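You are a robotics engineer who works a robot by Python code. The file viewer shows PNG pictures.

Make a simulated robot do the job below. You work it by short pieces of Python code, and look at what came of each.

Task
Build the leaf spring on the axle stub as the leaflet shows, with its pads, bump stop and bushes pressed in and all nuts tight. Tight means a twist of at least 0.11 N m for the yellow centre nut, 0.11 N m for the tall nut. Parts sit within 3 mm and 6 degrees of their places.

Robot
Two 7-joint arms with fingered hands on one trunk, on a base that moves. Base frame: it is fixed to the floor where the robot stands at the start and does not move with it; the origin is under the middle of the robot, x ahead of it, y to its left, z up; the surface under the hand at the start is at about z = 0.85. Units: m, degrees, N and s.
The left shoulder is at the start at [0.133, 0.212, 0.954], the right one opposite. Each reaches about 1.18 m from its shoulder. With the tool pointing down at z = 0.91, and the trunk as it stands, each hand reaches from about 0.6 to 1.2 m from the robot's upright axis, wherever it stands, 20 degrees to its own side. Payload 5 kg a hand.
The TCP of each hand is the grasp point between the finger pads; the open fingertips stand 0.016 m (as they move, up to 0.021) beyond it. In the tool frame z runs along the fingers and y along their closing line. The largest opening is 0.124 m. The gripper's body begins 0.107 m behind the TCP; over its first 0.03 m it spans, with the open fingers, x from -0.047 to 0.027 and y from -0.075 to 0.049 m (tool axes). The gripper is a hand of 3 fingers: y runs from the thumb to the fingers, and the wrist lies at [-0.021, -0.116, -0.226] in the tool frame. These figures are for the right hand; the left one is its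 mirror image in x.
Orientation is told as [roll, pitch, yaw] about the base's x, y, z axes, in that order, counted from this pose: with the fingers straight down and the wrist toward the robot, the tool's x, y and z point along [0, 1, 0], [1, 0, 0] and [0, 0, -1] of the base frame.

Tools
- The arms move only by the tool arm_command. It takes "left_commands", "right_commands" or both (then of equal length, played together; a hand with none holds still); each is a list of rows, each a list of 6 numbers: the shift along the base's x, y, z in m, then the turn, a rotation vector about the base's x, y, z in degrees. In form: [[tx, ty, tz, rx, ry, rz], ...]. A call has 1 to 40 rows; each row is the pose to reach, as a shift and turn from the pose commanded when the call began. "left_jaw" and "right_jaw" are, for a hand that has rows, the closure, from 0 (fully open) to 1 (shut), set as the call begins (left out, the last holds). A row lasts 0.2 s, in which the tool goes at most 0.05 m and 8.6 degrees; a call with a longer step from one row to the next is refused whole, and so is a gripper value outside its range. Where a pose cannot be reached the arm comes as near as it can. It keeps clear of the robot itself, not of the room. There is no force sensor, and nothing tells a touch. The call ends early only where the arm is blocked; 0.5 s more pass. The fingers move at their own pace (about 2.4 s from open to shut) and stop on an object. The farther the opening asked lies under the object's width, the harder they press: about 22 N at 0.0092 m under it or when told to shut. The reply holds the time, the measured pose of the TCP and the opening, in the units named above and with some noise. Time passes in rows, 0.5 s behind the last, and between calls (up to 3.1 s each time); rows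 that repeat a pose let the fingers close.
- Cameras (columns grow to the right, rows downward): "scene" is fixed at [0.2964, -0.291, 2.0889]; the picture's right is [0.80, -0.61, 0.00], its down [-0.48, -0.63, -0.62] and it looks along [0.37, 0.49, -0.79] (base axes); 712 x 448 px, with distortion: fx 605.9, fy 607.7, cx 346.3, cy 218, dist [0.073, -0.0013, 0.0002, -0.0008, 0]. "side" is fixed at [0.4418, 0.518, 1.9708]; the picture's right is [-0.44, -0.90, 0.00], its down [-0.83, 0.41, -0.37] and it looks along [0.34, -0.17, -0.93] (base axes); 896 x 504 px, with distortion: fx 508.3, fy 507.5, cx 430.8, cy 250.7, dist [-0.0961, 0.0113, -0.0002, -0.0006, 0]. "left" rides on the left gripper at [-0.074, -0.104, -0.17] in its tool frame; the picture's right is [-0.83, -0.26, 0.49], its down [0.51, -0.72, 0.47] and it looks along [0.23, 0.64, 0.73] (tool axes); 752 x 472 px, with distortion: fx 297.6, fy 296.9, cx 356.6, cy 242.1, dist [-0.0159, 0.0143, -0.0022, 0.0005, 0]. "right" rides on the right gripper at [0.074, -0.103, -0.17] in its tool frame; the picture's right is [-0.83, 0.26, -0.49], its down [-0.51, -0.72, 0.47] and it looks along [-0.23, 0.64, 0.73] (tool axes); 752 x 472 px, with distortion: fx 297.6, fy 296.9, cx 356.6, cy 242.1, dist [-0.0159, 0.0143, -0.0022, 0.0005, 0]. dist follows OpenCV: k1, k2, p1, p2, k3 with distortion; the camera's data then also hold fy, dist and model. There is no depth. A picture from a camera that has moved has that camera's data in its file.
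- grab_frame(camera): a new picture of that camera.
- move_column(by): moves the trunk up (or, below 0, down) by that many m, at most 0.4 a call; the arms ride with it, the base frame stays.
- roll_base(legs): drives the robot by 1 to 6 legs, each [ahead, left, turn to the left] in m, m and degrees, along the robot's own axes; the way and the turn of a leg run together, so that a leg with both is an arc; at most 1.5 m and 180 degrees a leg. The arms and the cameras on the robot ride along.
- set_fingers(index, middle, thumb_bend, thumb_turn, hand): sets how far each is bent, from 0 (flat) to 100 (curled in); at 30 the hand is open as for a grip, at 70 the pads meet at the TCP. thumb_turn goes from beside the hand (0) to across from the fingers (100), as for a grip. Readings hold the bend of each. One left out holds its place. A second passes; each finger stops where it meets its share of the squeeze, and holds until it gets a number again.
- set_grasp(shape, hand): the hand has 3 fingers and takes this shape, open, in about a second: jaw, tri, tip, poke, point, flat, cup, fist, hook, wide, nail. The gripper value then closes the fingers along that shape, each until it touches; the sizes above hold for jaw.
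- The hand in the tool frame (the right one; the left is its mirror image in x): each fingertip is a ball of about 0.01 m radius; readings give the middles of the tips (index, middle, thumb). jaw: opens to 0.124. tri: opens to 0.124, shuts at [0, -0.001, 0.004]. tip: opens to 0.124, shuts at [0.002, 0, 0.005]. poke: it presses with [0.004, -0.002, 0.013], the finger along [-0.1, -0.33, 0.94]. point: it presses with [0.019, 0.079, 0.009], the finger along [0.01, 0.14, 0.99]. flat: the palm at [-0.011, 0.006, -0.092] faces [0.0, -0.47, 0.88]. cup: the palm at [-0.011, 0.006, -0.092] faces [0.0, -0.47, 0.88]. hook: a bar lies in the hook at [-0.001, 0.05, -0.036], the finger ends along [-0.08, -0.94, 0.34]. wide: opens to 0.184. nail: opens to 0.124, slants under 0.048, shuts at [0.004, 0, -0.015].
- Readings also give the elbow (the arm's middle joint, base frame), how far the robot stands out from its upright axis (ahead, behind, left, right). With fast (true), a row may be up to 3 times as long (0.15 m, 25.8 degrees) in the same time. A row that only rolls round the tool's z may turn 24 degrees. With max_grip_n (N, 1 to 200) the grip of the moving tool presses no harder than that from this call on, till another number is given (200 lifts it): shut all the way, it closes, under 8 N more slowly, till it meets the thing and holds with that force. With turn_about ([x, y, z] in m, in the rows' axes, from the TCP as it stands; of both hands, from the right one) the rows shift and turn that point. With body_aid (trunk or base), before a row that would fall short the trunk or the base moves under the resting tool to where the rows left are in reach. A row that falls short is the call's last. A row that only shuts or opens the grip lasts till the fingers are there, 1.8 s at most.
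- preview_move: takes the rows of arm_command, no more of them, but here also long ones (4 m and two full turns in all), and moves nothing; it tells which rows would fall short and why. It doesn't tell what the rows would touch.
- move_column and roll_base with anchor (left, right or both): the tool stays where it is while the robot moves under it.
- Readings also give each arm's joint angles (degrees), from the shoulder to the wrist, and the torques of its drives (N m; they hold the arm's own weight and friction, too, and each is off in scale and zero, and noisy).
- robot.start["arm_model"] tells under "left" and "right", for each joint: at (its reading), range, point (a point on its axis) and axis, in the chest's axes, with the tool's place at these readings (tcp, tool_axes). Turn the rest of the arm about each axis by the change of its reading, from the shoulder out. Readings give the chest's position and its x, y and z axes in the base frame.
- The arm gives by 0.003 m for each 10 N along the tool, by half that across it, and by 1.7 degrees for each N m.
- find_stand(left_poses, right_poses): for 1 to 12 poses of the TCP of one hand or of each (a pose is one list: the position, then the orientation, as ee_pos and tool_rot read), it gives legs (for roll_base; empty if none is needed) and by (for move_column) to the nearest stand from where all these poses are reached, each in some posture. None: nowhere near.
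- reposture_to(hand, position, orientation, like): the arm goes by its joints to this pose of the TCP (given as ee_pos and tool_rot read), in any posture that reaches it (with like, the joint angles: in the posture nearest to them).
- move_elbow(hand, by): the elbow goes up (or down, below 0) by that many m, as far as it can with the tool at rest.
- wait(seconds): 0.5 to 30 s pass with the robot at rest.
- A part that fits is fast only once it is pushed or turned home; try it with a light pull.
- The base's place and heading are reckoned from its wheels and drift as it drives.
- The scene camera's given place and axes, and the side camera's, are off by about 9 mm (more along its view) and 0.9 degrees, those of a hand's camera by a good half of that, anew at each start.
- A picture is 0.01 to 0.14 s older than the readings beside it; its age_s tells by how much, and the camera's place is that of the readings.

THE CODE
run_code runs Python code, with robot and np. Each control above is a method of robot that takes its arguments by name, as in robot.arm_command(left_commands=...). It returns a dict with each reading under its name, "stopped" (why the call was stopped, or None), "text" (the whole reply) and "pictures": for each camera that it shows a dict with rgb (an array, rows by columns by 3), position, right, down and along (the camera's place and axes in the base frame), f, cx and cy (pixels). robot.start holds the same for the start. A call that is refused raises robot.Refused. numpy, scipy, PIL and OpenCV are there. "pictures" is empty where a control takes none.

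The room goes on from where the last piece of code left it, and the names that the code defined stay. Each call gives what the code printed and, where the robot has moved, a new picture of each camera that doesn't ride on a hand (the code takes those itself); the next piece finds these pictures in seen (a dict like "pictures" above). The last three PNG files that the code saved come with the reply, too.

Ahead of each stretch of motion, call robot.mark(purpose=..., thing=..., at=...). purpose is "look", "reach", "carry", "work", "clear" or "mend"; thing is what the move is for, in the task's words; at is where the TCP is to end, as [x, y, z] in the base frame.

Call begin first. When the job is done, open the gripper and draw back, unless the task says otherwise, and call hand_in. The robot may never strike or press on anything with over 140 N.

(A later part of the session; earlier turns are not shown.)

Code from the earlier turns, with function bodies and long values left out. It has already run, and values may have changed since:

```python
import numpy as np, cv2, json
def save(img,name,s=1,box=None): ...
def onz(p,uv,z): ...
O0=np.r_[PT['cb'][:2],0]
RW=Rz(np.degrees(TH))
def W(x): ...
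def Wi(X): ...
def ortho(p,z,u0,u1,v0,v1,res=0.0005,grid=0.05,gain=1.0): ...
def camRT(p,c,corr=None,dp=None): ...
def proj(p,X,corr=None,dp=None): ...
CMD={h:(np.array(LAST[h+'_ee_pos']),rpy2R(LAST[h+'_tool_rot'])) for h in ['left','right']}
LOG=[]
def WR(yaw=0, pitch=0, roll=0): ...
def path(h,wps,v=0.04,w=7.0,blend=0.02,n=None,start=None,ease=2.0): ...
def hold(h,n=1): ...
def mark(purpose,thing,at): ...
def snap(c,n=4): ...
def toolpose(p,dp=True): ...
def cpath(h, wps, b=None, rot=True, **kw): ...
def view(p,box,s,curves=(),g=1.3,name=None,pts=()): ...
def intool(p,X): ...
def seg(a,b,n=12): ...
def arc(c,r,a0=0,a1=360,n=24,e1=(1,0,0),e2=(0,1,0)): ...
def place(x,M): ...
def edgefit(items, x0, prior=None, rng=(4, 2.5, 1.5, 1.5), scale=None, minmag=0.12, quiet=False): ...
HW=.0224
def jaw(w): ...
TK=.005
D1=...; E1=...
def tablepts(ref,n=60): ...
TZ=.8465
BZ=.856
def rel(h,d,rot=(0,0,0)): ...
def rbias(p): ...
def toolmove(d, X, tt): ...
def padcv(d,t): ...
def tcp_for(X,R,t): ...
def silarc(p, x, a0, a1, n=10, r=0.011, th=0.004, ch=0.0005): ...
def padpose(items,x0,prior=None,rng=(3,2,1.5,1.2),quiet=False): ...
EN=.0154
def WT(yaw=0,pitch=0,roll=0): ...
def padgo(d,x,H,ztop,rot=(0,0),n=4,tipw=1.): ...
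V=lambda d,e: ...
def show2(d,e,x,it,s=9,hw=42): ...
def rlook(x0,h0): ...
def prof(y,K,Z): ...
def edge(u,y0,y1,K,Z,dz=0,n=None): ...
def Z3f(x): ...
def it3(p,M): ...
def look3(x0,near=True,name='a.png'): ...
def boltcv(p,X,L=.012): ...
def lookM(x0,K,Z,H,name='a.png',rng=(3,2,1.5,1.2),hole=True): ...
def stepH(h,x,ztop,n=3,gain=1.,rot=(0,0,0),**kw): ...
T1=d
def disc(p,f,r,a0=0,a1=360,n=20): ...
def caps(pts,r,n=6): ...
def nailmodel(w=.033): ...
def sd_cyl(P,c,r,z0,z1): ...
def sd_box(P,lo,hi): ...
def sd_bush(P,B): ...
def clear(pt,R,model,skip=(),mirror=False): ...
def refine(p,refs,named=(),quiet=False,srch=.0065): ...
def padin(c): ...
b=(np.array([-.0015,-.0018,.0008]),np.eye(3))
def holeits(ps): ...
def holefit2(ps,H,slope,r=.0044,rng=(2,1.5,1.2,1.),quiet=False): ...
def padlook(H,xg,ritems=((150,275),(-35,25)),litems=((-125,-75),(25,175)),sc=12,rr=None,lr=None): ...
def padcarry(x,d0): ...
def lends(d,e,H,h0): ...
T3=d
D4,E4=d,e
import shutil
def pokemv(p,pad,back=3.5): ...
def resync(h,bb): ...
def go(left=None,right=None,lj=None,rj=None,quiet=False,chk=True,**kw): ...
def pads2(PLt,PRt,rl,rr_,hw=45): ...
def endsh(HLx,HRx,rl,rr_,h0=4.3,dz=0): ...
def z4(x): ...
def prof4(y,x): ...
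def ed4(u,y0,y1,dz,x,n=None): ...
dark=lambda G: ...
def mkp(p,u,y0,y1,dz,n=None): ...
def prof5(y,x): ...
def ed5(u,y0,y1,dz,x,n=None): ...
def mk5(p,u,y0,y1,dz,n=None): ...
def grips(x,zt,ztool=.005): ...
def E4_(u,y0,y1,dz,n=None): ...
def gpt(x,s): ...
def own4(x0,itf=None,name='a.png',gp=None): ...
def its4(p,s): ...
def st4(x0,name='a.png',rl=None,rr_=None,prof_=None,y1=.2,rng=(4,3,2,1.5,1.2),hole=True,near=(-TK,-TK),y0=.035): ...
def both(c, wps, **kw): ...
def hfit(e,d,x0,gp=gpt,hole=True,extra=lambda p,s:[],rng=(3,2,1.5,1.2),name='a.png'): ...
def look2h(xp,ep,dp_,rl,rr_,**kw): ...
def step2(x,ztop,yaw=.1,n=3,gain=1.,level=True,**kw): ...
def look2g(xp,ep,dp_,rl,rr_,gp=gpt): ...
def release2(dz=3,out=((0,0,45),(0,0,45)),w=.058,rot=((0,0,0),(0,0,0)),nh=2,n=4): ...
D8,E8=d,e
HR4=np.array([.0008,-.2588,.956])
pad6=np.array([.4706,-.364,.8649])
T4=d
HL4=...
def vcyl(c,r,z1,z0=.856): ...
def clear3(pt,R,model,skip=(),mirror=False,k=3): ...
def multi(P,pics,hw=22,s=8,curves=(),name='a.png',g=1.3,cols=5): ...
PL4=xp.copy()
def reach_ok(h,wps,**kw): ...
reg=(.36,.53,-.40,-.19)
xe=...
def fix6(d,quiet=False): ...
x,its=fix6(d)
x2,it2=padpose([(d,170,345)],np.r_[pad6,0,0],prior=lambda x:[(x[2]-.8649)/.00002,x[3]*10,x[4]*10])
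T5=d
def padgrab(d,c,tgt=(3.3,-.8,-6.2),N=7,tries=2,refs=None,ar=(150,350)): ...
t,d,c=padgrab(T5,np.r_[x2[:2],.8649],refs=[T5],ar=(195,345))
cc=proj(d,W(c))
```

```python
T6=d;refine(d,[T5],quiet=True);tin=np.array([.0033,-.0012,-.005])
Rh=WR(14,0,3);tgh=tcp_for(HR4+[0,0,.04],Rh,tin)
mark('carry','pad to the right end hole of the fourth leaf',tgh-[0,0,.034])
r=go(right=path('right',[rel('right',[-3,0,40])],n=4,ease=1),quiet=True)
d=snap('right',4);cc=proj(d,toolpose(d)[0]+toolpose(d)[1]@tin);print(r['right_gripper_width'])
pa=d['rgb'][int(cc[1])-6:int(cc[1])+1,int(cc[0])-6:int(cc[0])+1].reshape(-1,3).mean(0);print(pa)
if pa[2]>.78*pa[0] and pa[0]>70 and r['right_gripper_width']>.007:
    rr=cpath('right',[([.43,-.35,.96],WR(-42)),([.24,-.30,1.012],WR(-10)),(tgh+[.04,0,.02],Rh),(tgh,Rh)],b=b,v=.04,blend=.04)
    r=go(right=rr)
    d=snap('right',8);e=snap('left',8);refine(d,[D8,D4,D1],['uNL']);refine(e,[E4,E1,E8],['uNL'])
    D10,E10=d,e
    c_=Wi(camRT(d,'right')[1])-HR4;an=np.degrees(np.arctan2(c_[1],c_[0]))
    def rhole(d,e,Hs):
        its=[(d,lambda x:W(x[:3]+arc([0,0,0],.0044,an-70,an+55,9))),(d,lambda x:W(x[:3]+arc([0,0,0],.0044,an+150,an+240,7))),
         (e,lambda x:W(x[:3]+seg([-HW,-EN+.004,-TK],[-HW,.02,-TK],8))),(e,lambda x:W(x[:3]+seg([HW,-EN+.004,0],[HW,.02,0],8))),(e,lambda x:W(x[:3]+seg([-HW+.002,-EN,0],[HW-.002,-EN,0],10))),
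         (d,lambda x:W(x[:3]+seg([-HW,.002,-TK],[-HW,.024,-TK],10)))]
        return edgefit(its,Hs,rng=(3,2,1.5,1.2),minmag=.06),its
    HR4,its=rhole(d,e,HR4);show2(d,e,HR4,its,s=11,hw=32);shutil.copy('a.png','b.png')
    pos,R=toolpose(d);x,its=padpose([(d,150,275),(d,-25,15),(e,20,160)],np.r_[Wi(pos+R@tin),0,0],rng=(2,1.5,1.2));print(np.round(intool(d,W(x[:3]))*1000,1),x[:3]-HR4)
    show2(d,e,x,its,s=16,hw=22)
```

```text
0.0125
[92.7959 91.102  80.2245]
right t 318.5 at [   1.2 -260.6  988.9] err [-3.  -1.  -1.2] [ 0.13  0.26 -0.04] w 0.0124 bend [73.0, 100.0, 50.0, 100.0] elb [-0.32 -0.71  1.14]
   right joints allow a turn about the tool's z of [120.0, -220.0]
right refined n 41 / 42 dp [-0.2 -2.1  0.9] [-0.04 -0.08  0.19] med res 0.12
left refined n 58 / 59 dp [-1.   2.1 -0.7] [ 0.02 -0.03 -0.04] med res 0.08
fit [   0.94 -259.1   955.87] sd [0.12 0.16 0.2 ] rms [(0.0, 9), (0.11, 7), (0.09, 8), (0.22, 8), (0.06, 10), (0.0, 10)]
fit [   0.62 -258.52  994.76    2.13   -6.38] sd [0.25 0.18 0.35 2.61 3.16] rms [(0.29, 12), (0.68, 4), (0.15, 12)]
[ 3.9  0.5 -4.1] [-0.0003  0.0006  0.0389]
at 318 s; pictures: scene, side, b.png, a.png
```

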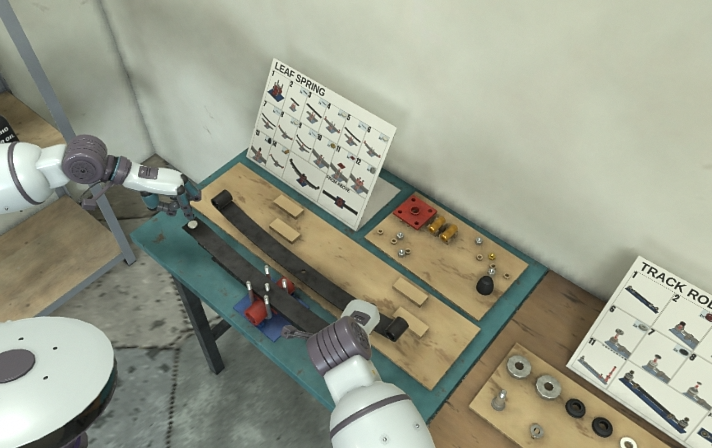

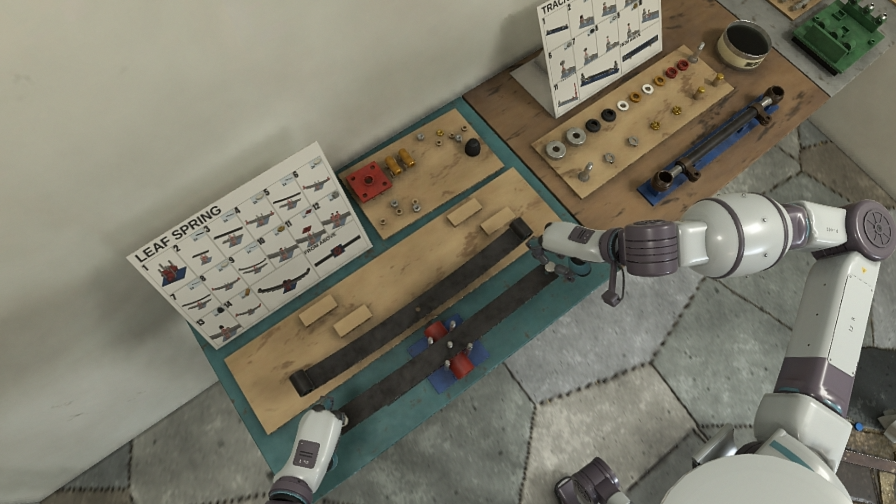

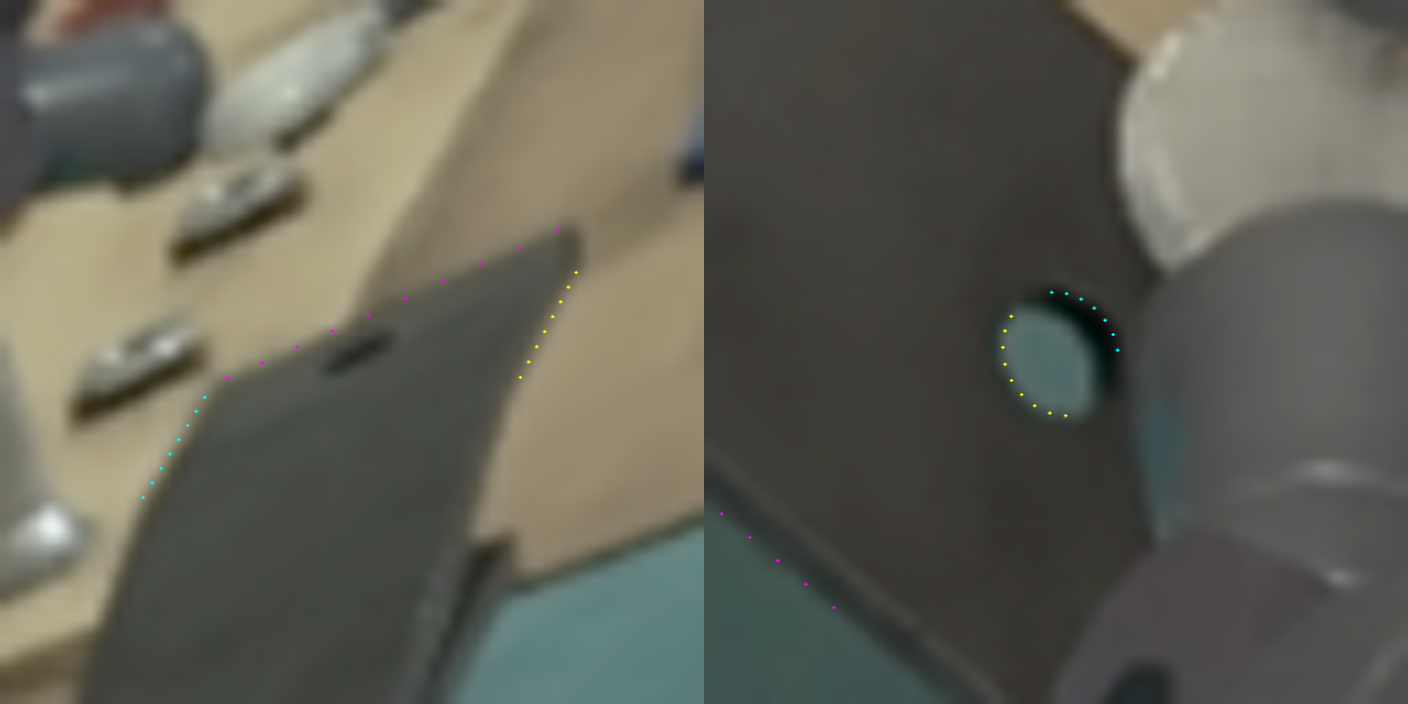

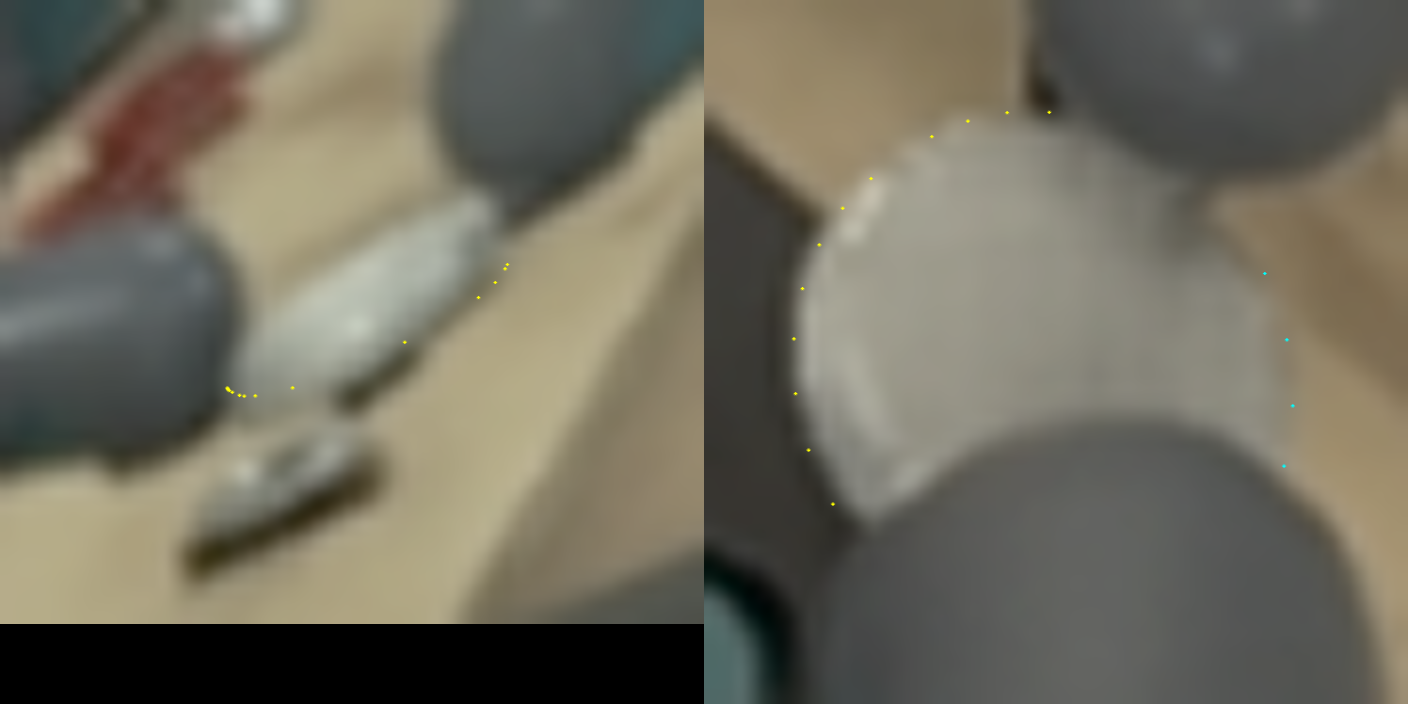

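```python
x[3:5]=[0,-2]
r=padgo(d,x,HR4,.0125,rot=(0,0),n=4)
x,d,e=padlook(HR4,padcarry(x,d),ritems=((160,275),(-25,15)),litems=((20,160),(-135,-100)),rr=[D10],lr=[E10],sc=12)
```

```text
mv [  0.   -0.6 -26.4]
right t 319.7 at [   1.7 -263.1  962.7] err [-2.6 -2.9 -1. ] [0.18 0.48 0.06] w 0.013 bend [73.0, 98.0, 50.0, 100.0] elb [-0.32 -0.71  1.13]
   right joints allow a turn about the tool's z of [120.0, -220.0]
nl 31 44
fit [   1.02 -261.1   968.61    0.61   -3.35] sd [0.17 0.15 0.33 1.81 2.77] rms [(0.06, 11), (0.14, 4), (0.15, 10), (0.5, 4)]
pad-hole [ 0.1 -2.  12.7] tip [ 0.6 -1.9  3.8] in tool [ 4.1  0.5 -4.8]
at 320 s; pictures: scene, side, a.png
```

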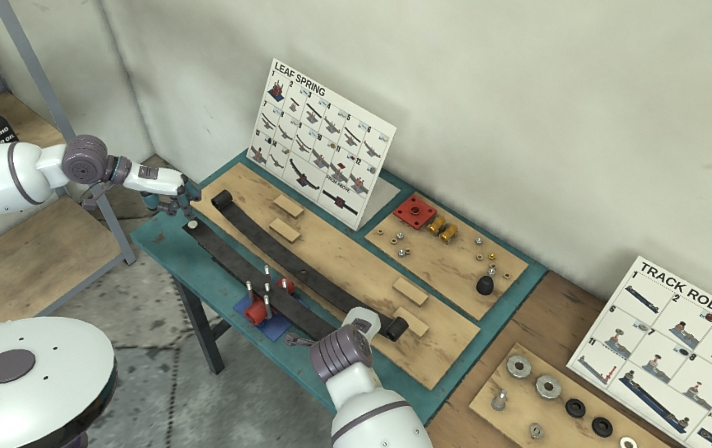

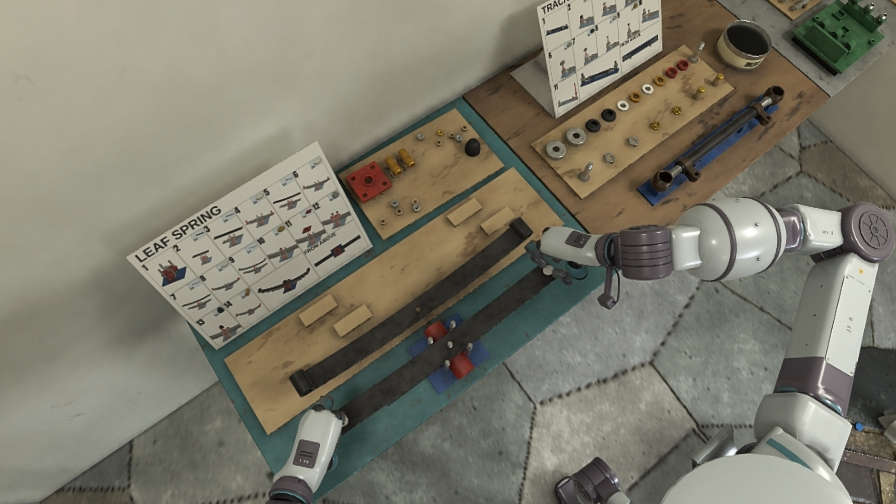

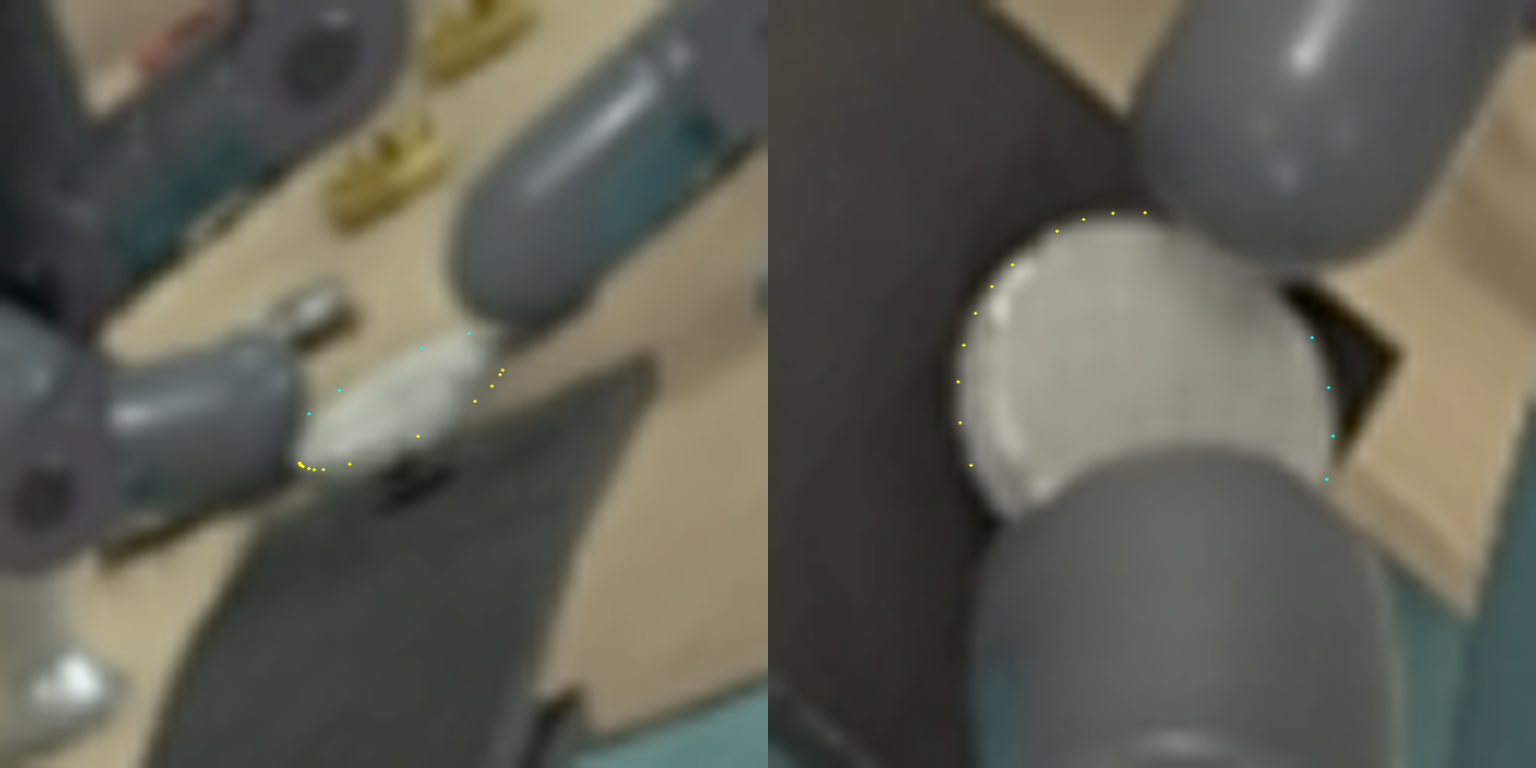

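```python
x2,its=padpose([(d,160,275),(d,-25,15),(e,-150,-95),(e,85,150),(e,-10,40)],np.r_[x[:3],0,8],rng=(1.5,1.2,1,1))
print(np.round((x2[:3]-HR4)*1000,1),np.round((Wi(place(np.r_[x2,0],[0,0,-.009]))-HR4)*1000,1))
ims=[]
for p in(e,d):
    c=np.round(proj(p,W(x2[:3])));ims.append(view(p,(c[0]-20,c[1]-20,c[0]+20,c[1]+20),18,[silarc(p,x2,0,360,60),place(np.r_[x2,0],arc([0,0,-.009],.0037)),W(arc(HR4,.0044))],g=1.4))
save(np.hstack(ims),'a.png')
```

```text
fit [   0.79 -261.    968.94   -0.65   -0.29] sd [0.21 0.14 0.34 1.87 2.77] rms [(0.08, 11), (0.44, 3), (0.2, 5), (0.18, 6), (None, 0)]
[-0.2 -1.9 13.1] [-0.1 -2.   4.1]
at 320 s; pictures: a.png
```

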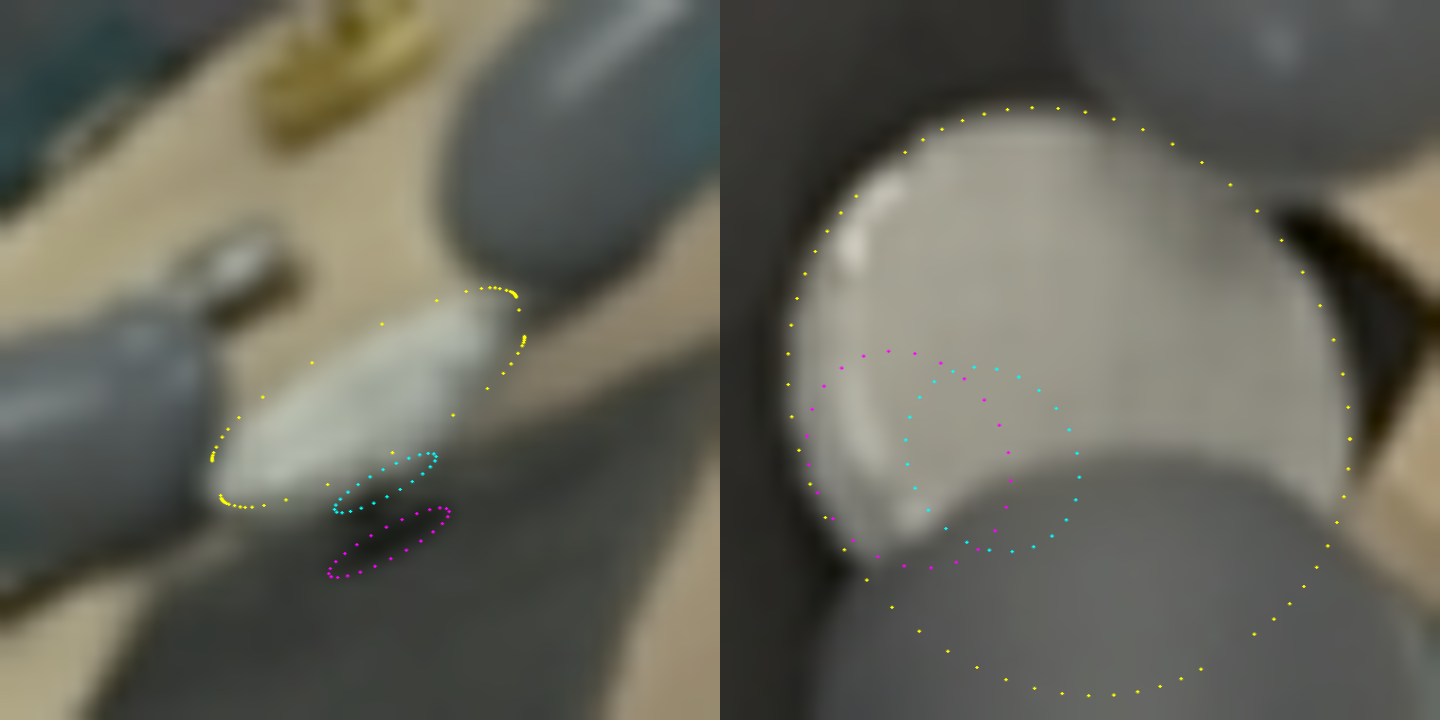

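```python
a1=path('right',[rel('right',[.5,2.2,-1.5])],n=1,ease=.5)
a2=path('right',[rel('right',[.5,2.2,-8.2])],n=3,ease=.5,start=a1[-1])
r=go(right=a1+a2);print(r['right_joint torques'],LOG[-2][1]['right_joint torques'])
x,d,e=padlook(HR4,np.r_[HR4[:2],HR4[2]+.0068,0,0],ritems=((160,275),(-25,15)),litems=((20,160),(-135,-100)),rr=[D10],lr=[E10],sc=12)
```

```text
right t 320.8 at [   2.1 -260.7  956.8] err [-2.7 -2.6  1.3] [0.18 0.48 0.06] w 0.0136 bend [73.0, 98.0, 50.0, 100.0] elb [-0.32 -0.71  1.13]
   right joints allow a turn about the tool's z of [120.0, -220.0]
[22.05, 1.11, 17.63, -7.04, -0.68, 0.51, -0.4] [22.38, 0.16, 18.54, -6.17, -0.81, 0.58, -0.5]
nl 28 44
fit [   0.83 -258.67  961.9    -1.15   -0.82] sd [0.14 0.15 0.27 1.64 2.13] rms [(0.07, 11), (0.06, 4), (0.17, 14), (0.37, 3)]
pad-hole [-0.1  0.4  6. ] tip [ 0.   0.3 -3. ] in tool [ 4.   0.5 -4.9]
at 321 s; pictures: scene, side, a.png
```

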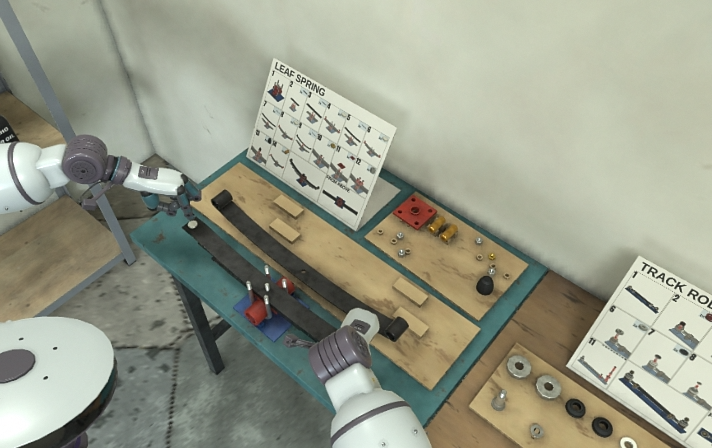

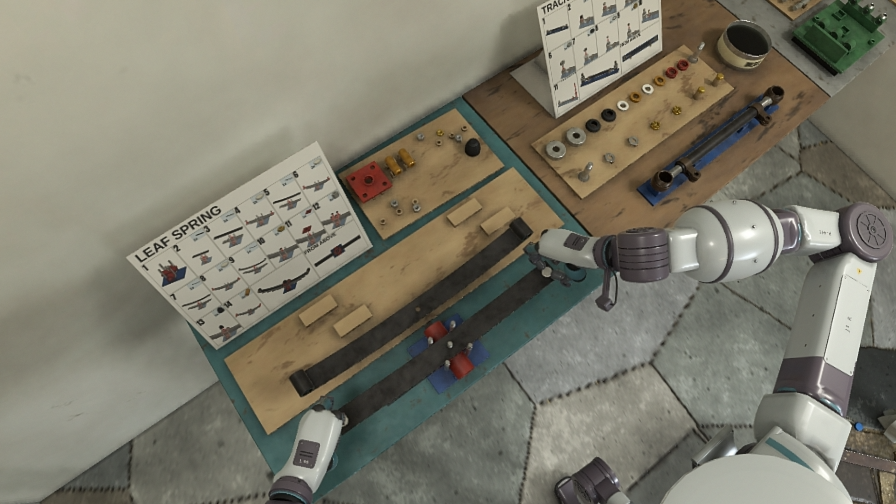

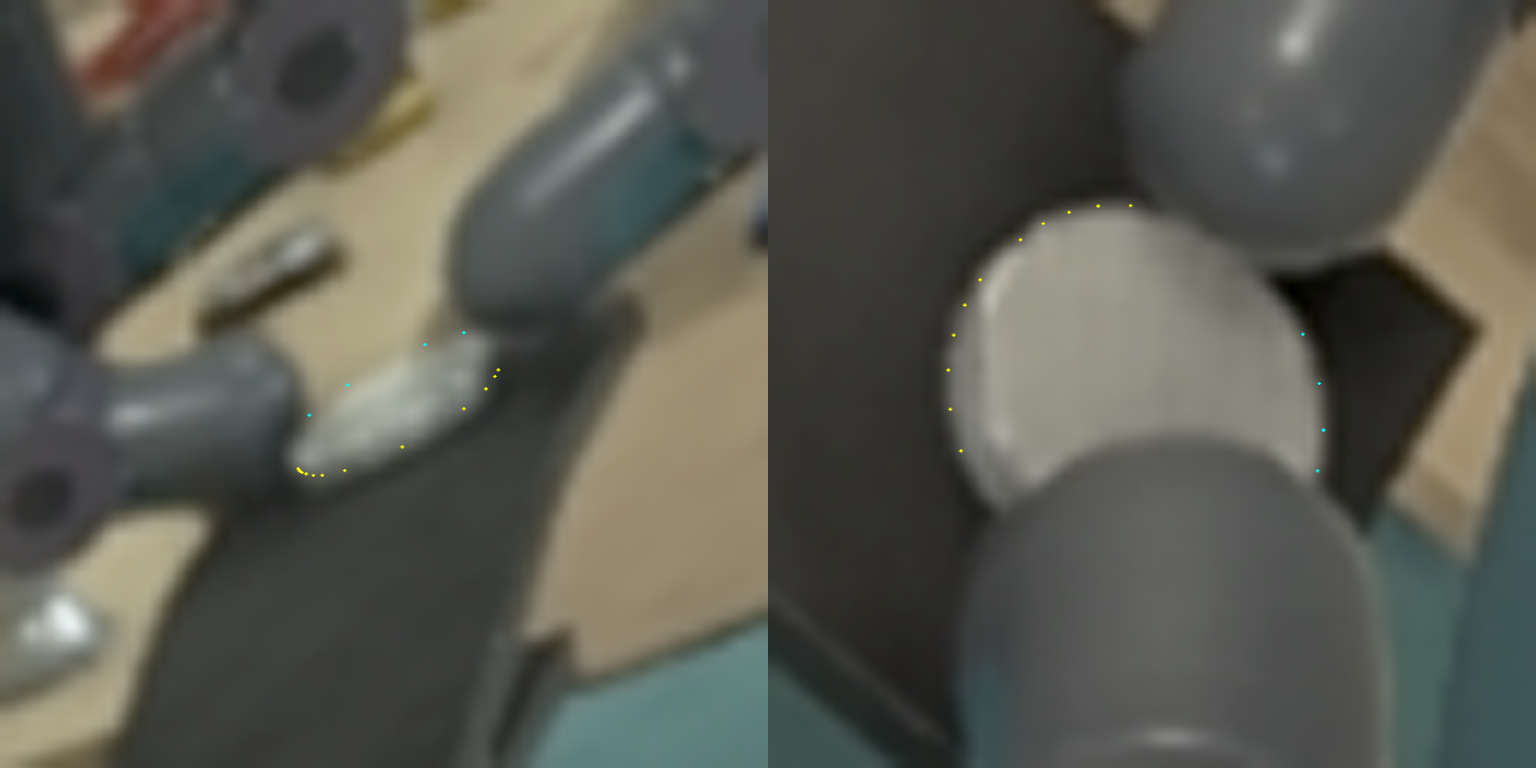

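```python
xpL,itL=padpose([(e,-100,200)],PL4,prior=lambda x:[(x[2]-PL4[2])/.0003,x[3],x[4]])
mvL=pokemv(e,xpL,3);print(mvL)
endL=(Wi(CMD['left'][0]),CMD['left'][1])
mark('work','press the two pads home in the fourth leaf',Wi(CMD['right'][0])-[0,0,.002])
a=path('left',[rel('left',mvL+[0,0,-1.5])],n=4,ease=1);ll=a+path('left',[rel('left',mvL+[0,0,-11.5])],n=4,ease=1,start=a[-1]);ll+=ll[-1:]
rr=hold('right',4)+path('right',[rel('right',[.8,.6,-9.5])],n=4,ease=1);rr+=rr[-1:]
r=go(left=ll,right=rr,max_grip_n=10);print(r['left_joint torques'],r['right_joint torques'],r['right_fingertips'])
x,d,e=padlook(HR4,np.r_[HR4[:2],HR4[2]+.0045,0,0],ritems=((160,275),(-25,15)),litems=((20,160),(-135,-100)),rr=[D10],lr=[E10],sc=12);shutil.copy('a.png','b.png')
o0,e0_,d0_=endsh(HL4,HR4,[E10],[D10])
```

```text
fit [  0.63 251.69 962.57  -0.33  -3.84] sd [0.37 0.18 0.36 0.92 1.22] rms [(0.11, 30)]
[ -0.7354   3.303  -20.0393]
left t 322.9 at [  1.5 259.1 974.3] err [-1.6  0.   8.7] [-0.22 -0.62  0.14] w 0.0 bend [70.0, 93.0, 100.0, 100.0] elb [-0.49  0.63  1.11]
right t 322.9 at [   2.7 -261.2  953.8] err [-2.9 -3.8  7.8] [0.4  0.02 0.17] w 0.0148 bend [74.0, 100.0, 50.0, 100.0] elb [-0.32 -0.71  1.13]
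   left joints allow a turn about the tool's z of [180.0, -150.0]
   right joints allow a turn about the tool's z of [110.0, -220.0]
[10.42, 6.7, 7.22, -3.42, -0.9, -1.33, -0.39] [15.6, -0.04, 11.31, -5.32, 0.31, -0.68, -0.58] [[0.0054, 0.0156, -0.0155], [-0.0131, -0.0033, -0.0718], [0.0025, -0.02, -0.0174]]
nl 27 32
fit [  -1.08 -258.68  962.04    3.07   -4.9 ] sd [0.13 0.11 0.22 1.34 1.75] rms [(0.09, 11), (0.05, 4), (0.11, 11), (0.73, 4)]
pad-hole [-2.   0.4  6.2] tip [-1.3  0.9 -2.8] in tool [ 4.  -1.1 -7.2]
fit [  2.27 251.66 956.43   4.06] sd [0.75 0.35 0.79 0.23] rms [(0.1, 12), (0.37, 2), (0.67, 6), (0.08, 12)]
fit [  -0.27 -259.12  956.56    3.66] sd [0.39 0.21 0.71 0.34] rms [(0.07, 13), (0.24, 7), (0.1, 6), (0.29, 12)]
at 323 s; pictures: scene, side, b.png, a.png
```

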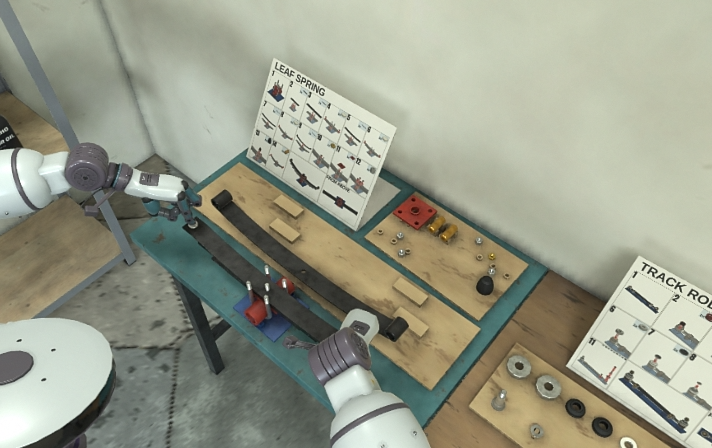

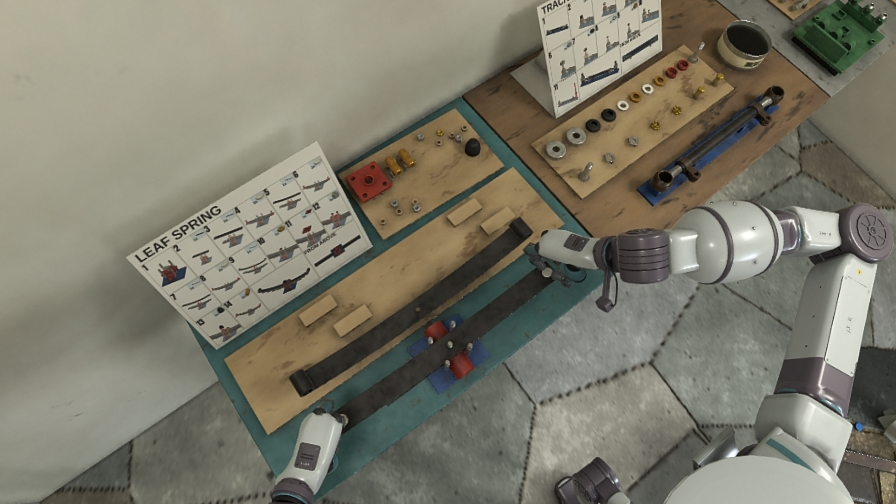

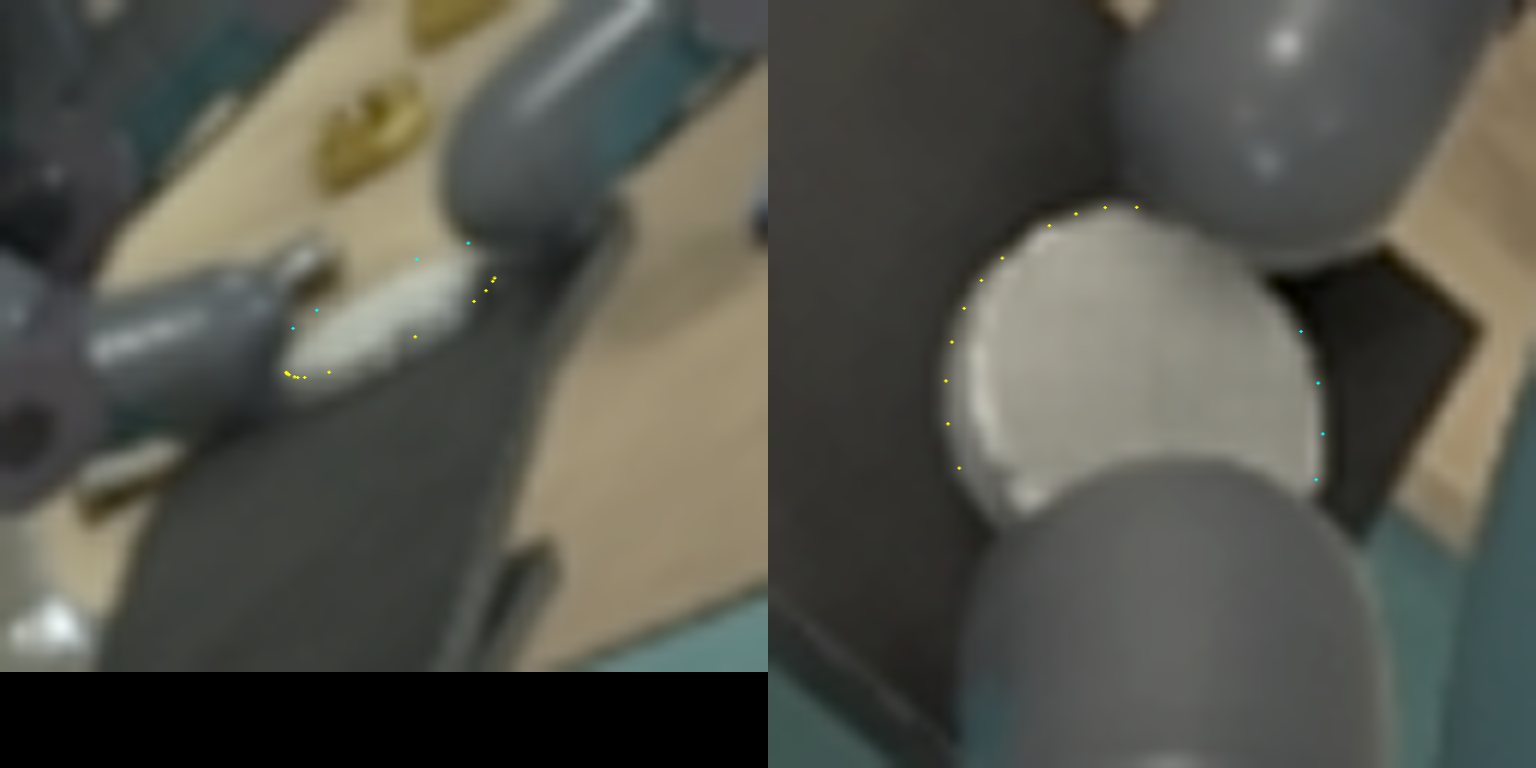

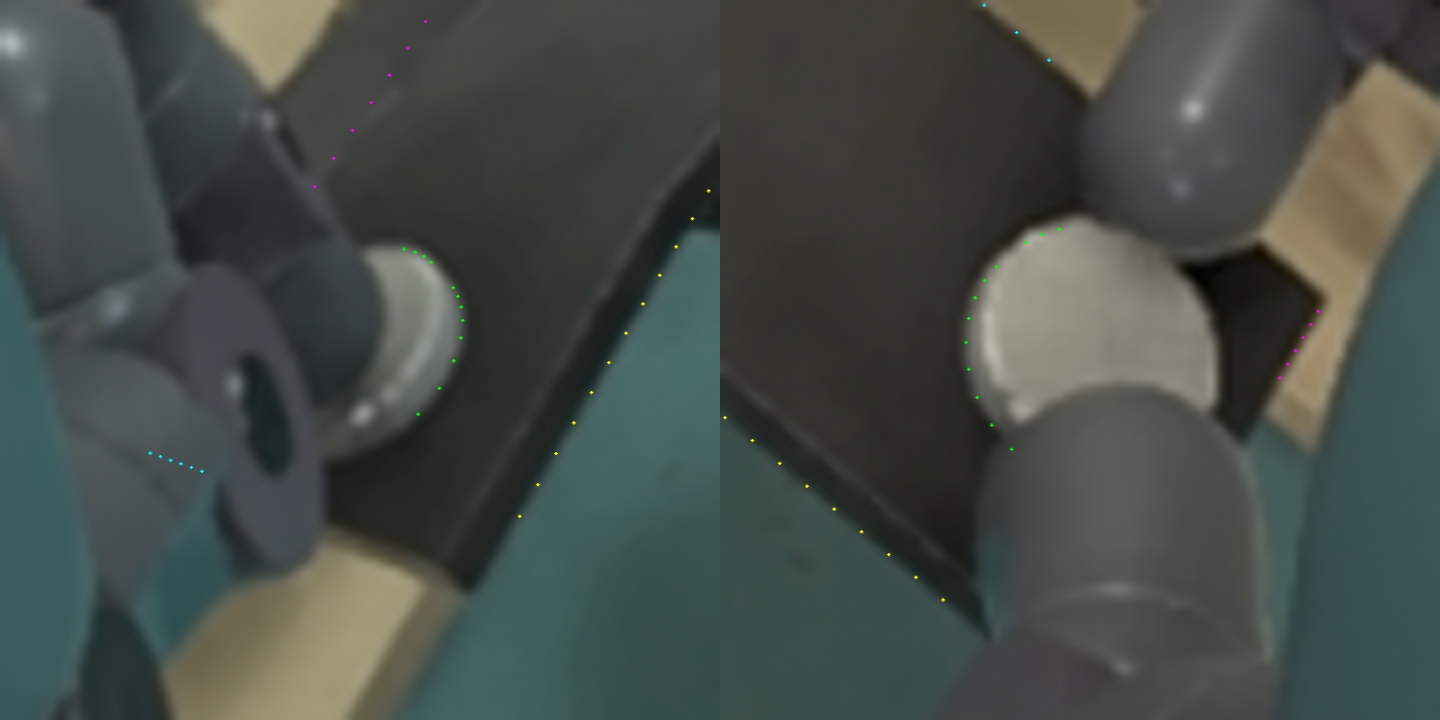

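```python
mark('work','light pull on the right pad of the fourth leaf',Wi(CMD['right'][0])+[0,0,.013])
a=path('left',[rel('left',[0,0,11])],n=2,ease=.5);ll=a+path('left',[(np.array([.006,.258,1.005]),WT(-32,-8))],n=4,ease=1,start=a[-1])
a=path('right',[rel('right',[-.8,-.6,8])],n=2,ease=.5);rr=a+path('right',[rel('right',[-.8,-.6,13.5])],n=3,ease=1,start=a[-1])
r=go(left=ll,right=rr,max_grip_n=8);print(r['right_joint torques'])
o1,e,d=endsh(HL4,HR4,[E10,E8],[D10])
```

```text
left t 324.6 at [   5.4  259.4 1004.5] err [-0.6  1.4 -0.5] [-0.3   0.07  0.1 ] w 0.0 bend [71.0, 93.0, 100.0, 100.0] elb [-0.45  0.62  1.12]
right t 324.6 at [   1.8 -260.4  957.4] err [-3.  -2.4 -2.1] [0.13 0.26 0.06] w 0.0108 bend [73.0, 100.0, 50.0, 100.0] elb [-0.32 -0.71  1.13]
   left joints allow a turn about the tool's z of [190.0, -150.0]
   right joints allow a turn about the tool's z of [120.0, -220.0]
[24.81, 0.61, 20.03, -6.93, -1.0, 0.8, -0.4]
fit [ -0.07 252.01 959.06   3.2 ] sd [0.64 0.1  1.04 0.3 ] rms [(0.07, 13), (0.1, 6), (0.52, 7), (0.1, 12)]
fit [   0.34 -259.02  957.79    3.78] sd [0.36 0.18 0.64 0.29] rms [(0.09, 12), (0.25, 6), (0.14, 6), (0.13, 11)]
at 325 s; pictures: scene, side, a.png
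```

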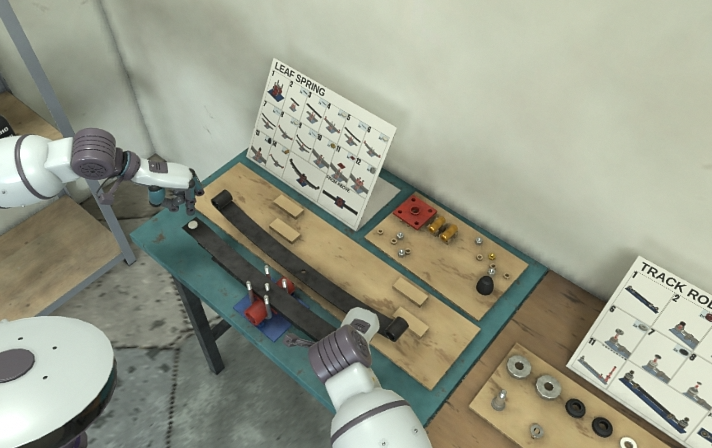

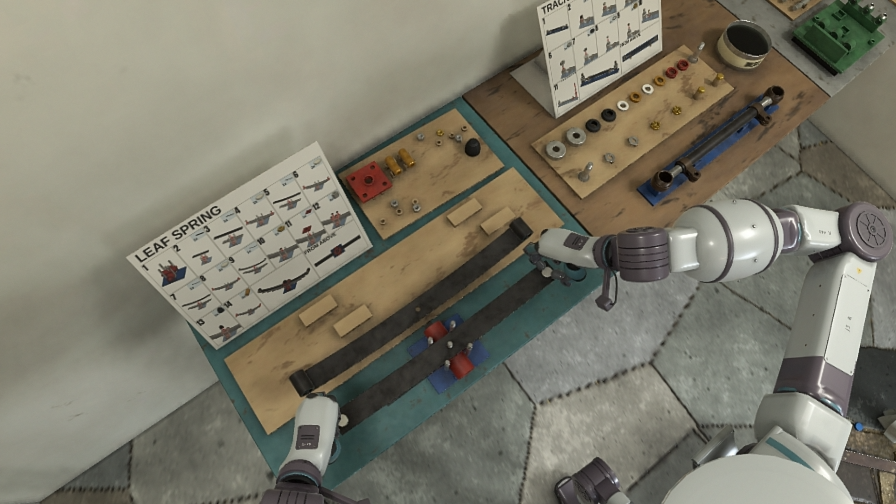

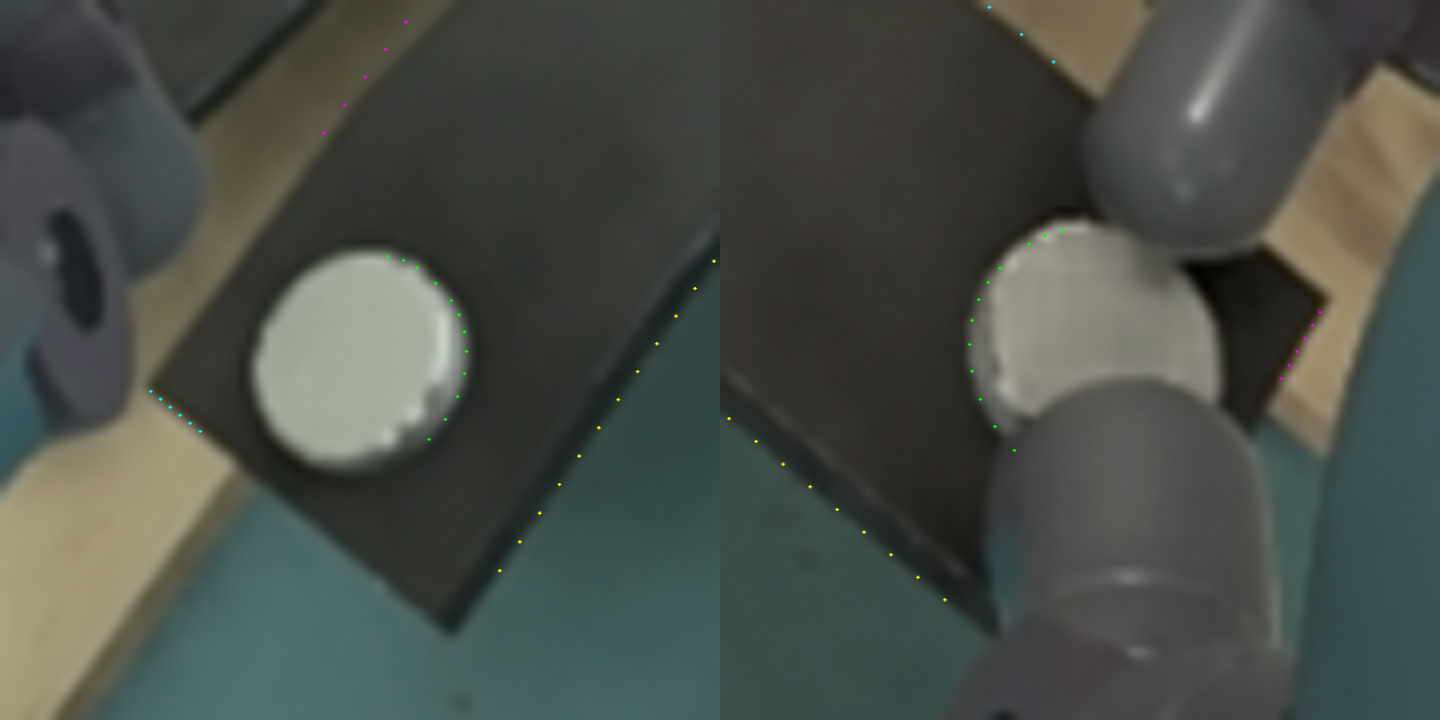

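```python
E11,D11=e,d
PLt=np.array([.0015,.2517,.9603]);RnL=WT(-25,-5);bL=rbias(e)
tL=tcp_for(PLt,RnL,[-.0033,-.001,.007])
mark('reach','left pad of the fourth leaf, for a light pull',tL-[0,0,.011])
LAST=robot.set_grasp(shape='nail',hand='left')
r=go(right=path('right',[rel('right',[0,0,-4.2])],n=1,ease=.5),quiet=True)
ll=cpath('left',[(tL+[0,0,.02],RnL),(tL,RnL)],b=bL,rot=False,n=9,ease=1.5,blend=.01)
rr=hold('right',2)+path('right',[rel('right',[0,0,22]),(np.array([.03,-.25,1.01]),WR(10))],n=6,ease=1,blend=.01)
r=go(left=ll,right=rr,lj=jaw(.023),rj=jaw(.034))
def padL(P,rl):
    e=snap('left',6);refine(e,rl,['uNL'],quiet=True)
    x,it=padpose([(e,-85,40)],np.r_[P,0,0],prior=lambda x:[(x[2]-P[2])/.00003,x[3]*10,x[4]*10],quiet=True)
    print('nl',e.get('nl'),'pad',np.round((x[:3]-P)*1000,1),'in tool',np.round(intool(e,W(x[:3]))*1000,1))
    c=np.round(proj(e,W(x[:3])));view(e,(c[0]-45,c[1]-45,c[0]+45,c[1]+45),8,[i[1](x) for i in it],name='a.png');return e,x[:3]
e,cL=padL(PLt,[E11,E8])
mvL=toolmove(e,cL,[-3.3,-1,-4.6]);print(mvL)
if np.linalg.norm(mvL[:2])<5:
    r=go(left=path('left',[rel('left',mvL)],n=3,ease=1),quiet=True);e,cL=padL(PLt,[E11,E8])
```

```text
left t 328.6 at [  3.9 254.  967.2] err [0.4 1.  0.1] [ 0.09 -0.04 -0.15] w 0.0257 bend [72.0, 93.0, 50.0, 100.0] elb [-0.44  0.62  1.11]
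right t 328.6 at [  29.5 -251.8 1009.7] err [-0.5 -1.8 -0.3] [ 0.12 -0.08 -0.06] w 0.035 bend [70.0, 93.0, 50.0, 100.0] elb [-0.28 -0.68  1.16]
   left joints allow a turn about the tool's z of [200.0, -140.0]
   right joints allow a turn about the tool's z of [120.0, -220.0]
nl 59 pad [ 0.8 -0.1  0. ] in tool [-2.8 -0.2  6.2]
[  1.8421  -0.3064 -10.6627]
nl 54 pad [ 0.8 -0.   0. ] in tool [-3.8 -1.3 -5.1]
at 330 s; pictures: scene, side, a.png
```

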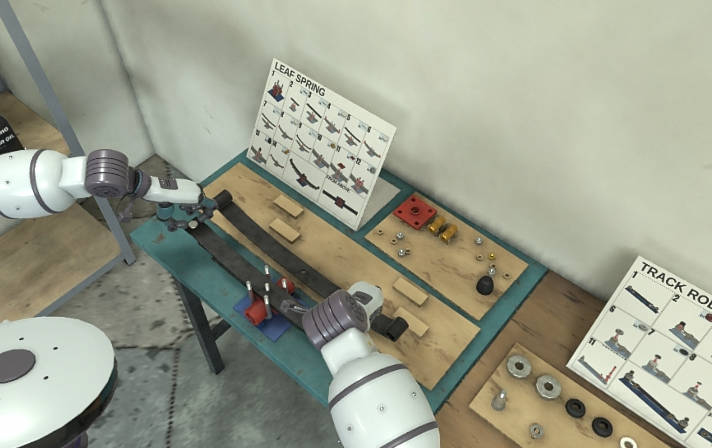

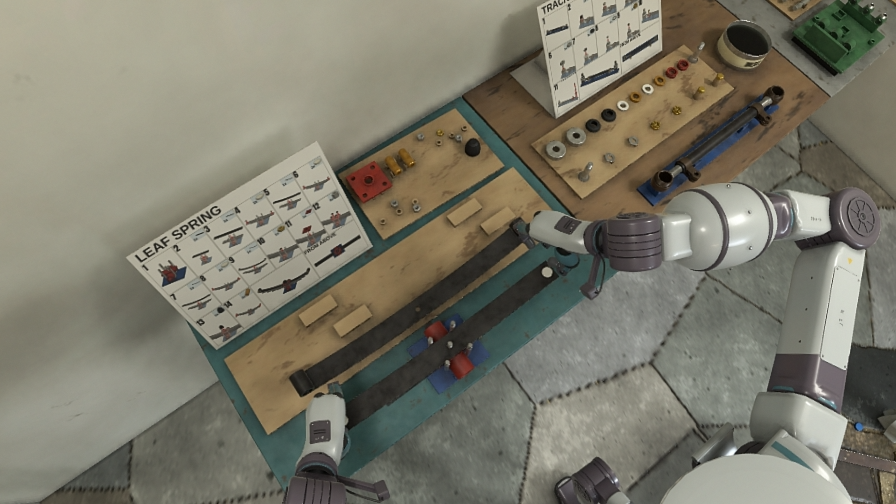

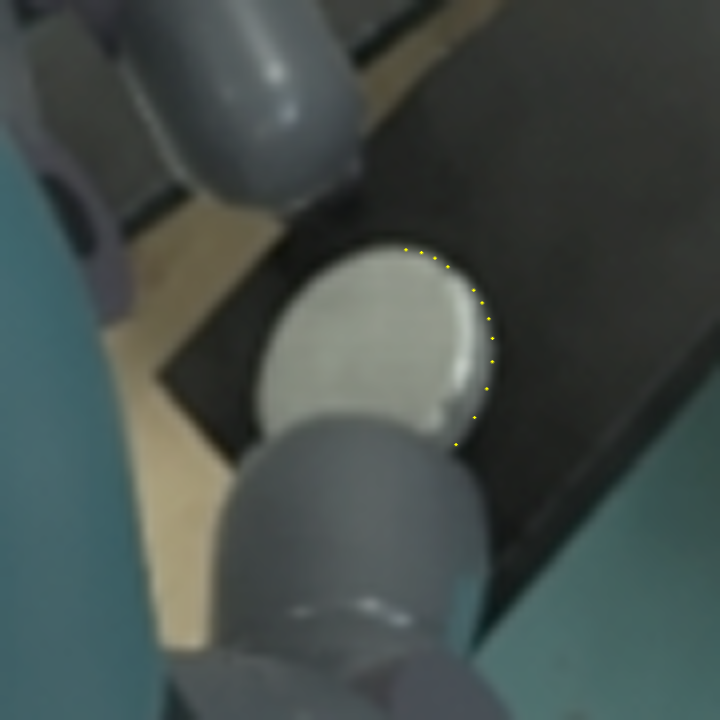

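```python
mark('work','light pull on the left pad of the fourth leaf',Wi(CMD['left'][0])+[0,0,.005])
r0=go(left=hold('left'),lj=1.,max_grip_n=7)
def endL(Hx,rl,dz=0):
    e=snap('left',8);refine(e,rl,['uNL'],quiet=True)
    S=[seg([-HW,.008,-TK],[-HW,-.022,-TK],14),seg([HW-.002,EN,0],[.012,EN,0],6)]
    its=[(e,lambda x,M=np.array(M):place(np.r_[x[:3],0,0,0],M)) for M in S]+[(e,lambda x:silarc(e,np.r_[x[0],x[1],x[2]+x[3]/1000,0,0],-80,45,12))]
    x=edgefit(its,np.r_[Hx[:2],Hx[2]+dz,4.2],prior=lambda x:[(x[1]-Hx[1])/.0003,(x[0]-Hx[0])/.0003],scale=[1e-3]*3+[1],rng=(3,2,1.5,1.2))
    c=np.round(proj(e,W(Hx[:3])));return x,view(e,(c[0]-45,c[1]-45,c[0]+45,c[1]+45),8,[i[1](x) for i in its])
x0,i0=endL(HL4,[E11,E8])
if .007<r0['left_gripper_width']<.017:
    r=go(left=path('left',[rel('left',[0,0,5.5])],n=2,ease=.5));x1,i1=endL(x0,[E11,E8],.001);print(r0['left_joint torques'],r['left_joint torques']);save(np.hstack([i0,i1]),'a.png')
```

```text
left t 331.0 at [  4.6 254.1 955.6] err [-0.8  1.4 -0.9] [ 0.09 -0.04 -0.15] w 0.0133 bend [74.0, 96.0, 50.0, 100.0] elb [-0.44  0.62  1.11]
   left joints allow a turn about the tool's z of [200.0, -130.0]
fit [  0.01 251.58 958.53   3.48] sd [0.67 0.12 0.97 0.24] rms [(0.09, 14), (0.14, 6), (0.05, 12)]
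left t 331.9 at [  5.3 251.5 961.4] err [-0.1 -1.2 -0.6] [ 0.18 -0.08 -0.24] w 0.0093 bend [75.0, 100.0, 50.0, 100.0] elb [-0.43  0.62  1.11]
   left joints allow a turn about the tool's z of [200.0, -140.0]
fit [  0.15 251.39 960.89   3.  ] sd [0.39 0.1  0.59 0.25] rms [(0.06, 14), (0.53, 5), (0.02, 12)]
[21.51, 2.27, 14.49, -3.39, -0.79, 1.26, 0.05] [21.73, 2.13, 14.72, -3.35, -0.65, 1.15, 0.04]
at 332 s; pictures: scene, side, a.png
```

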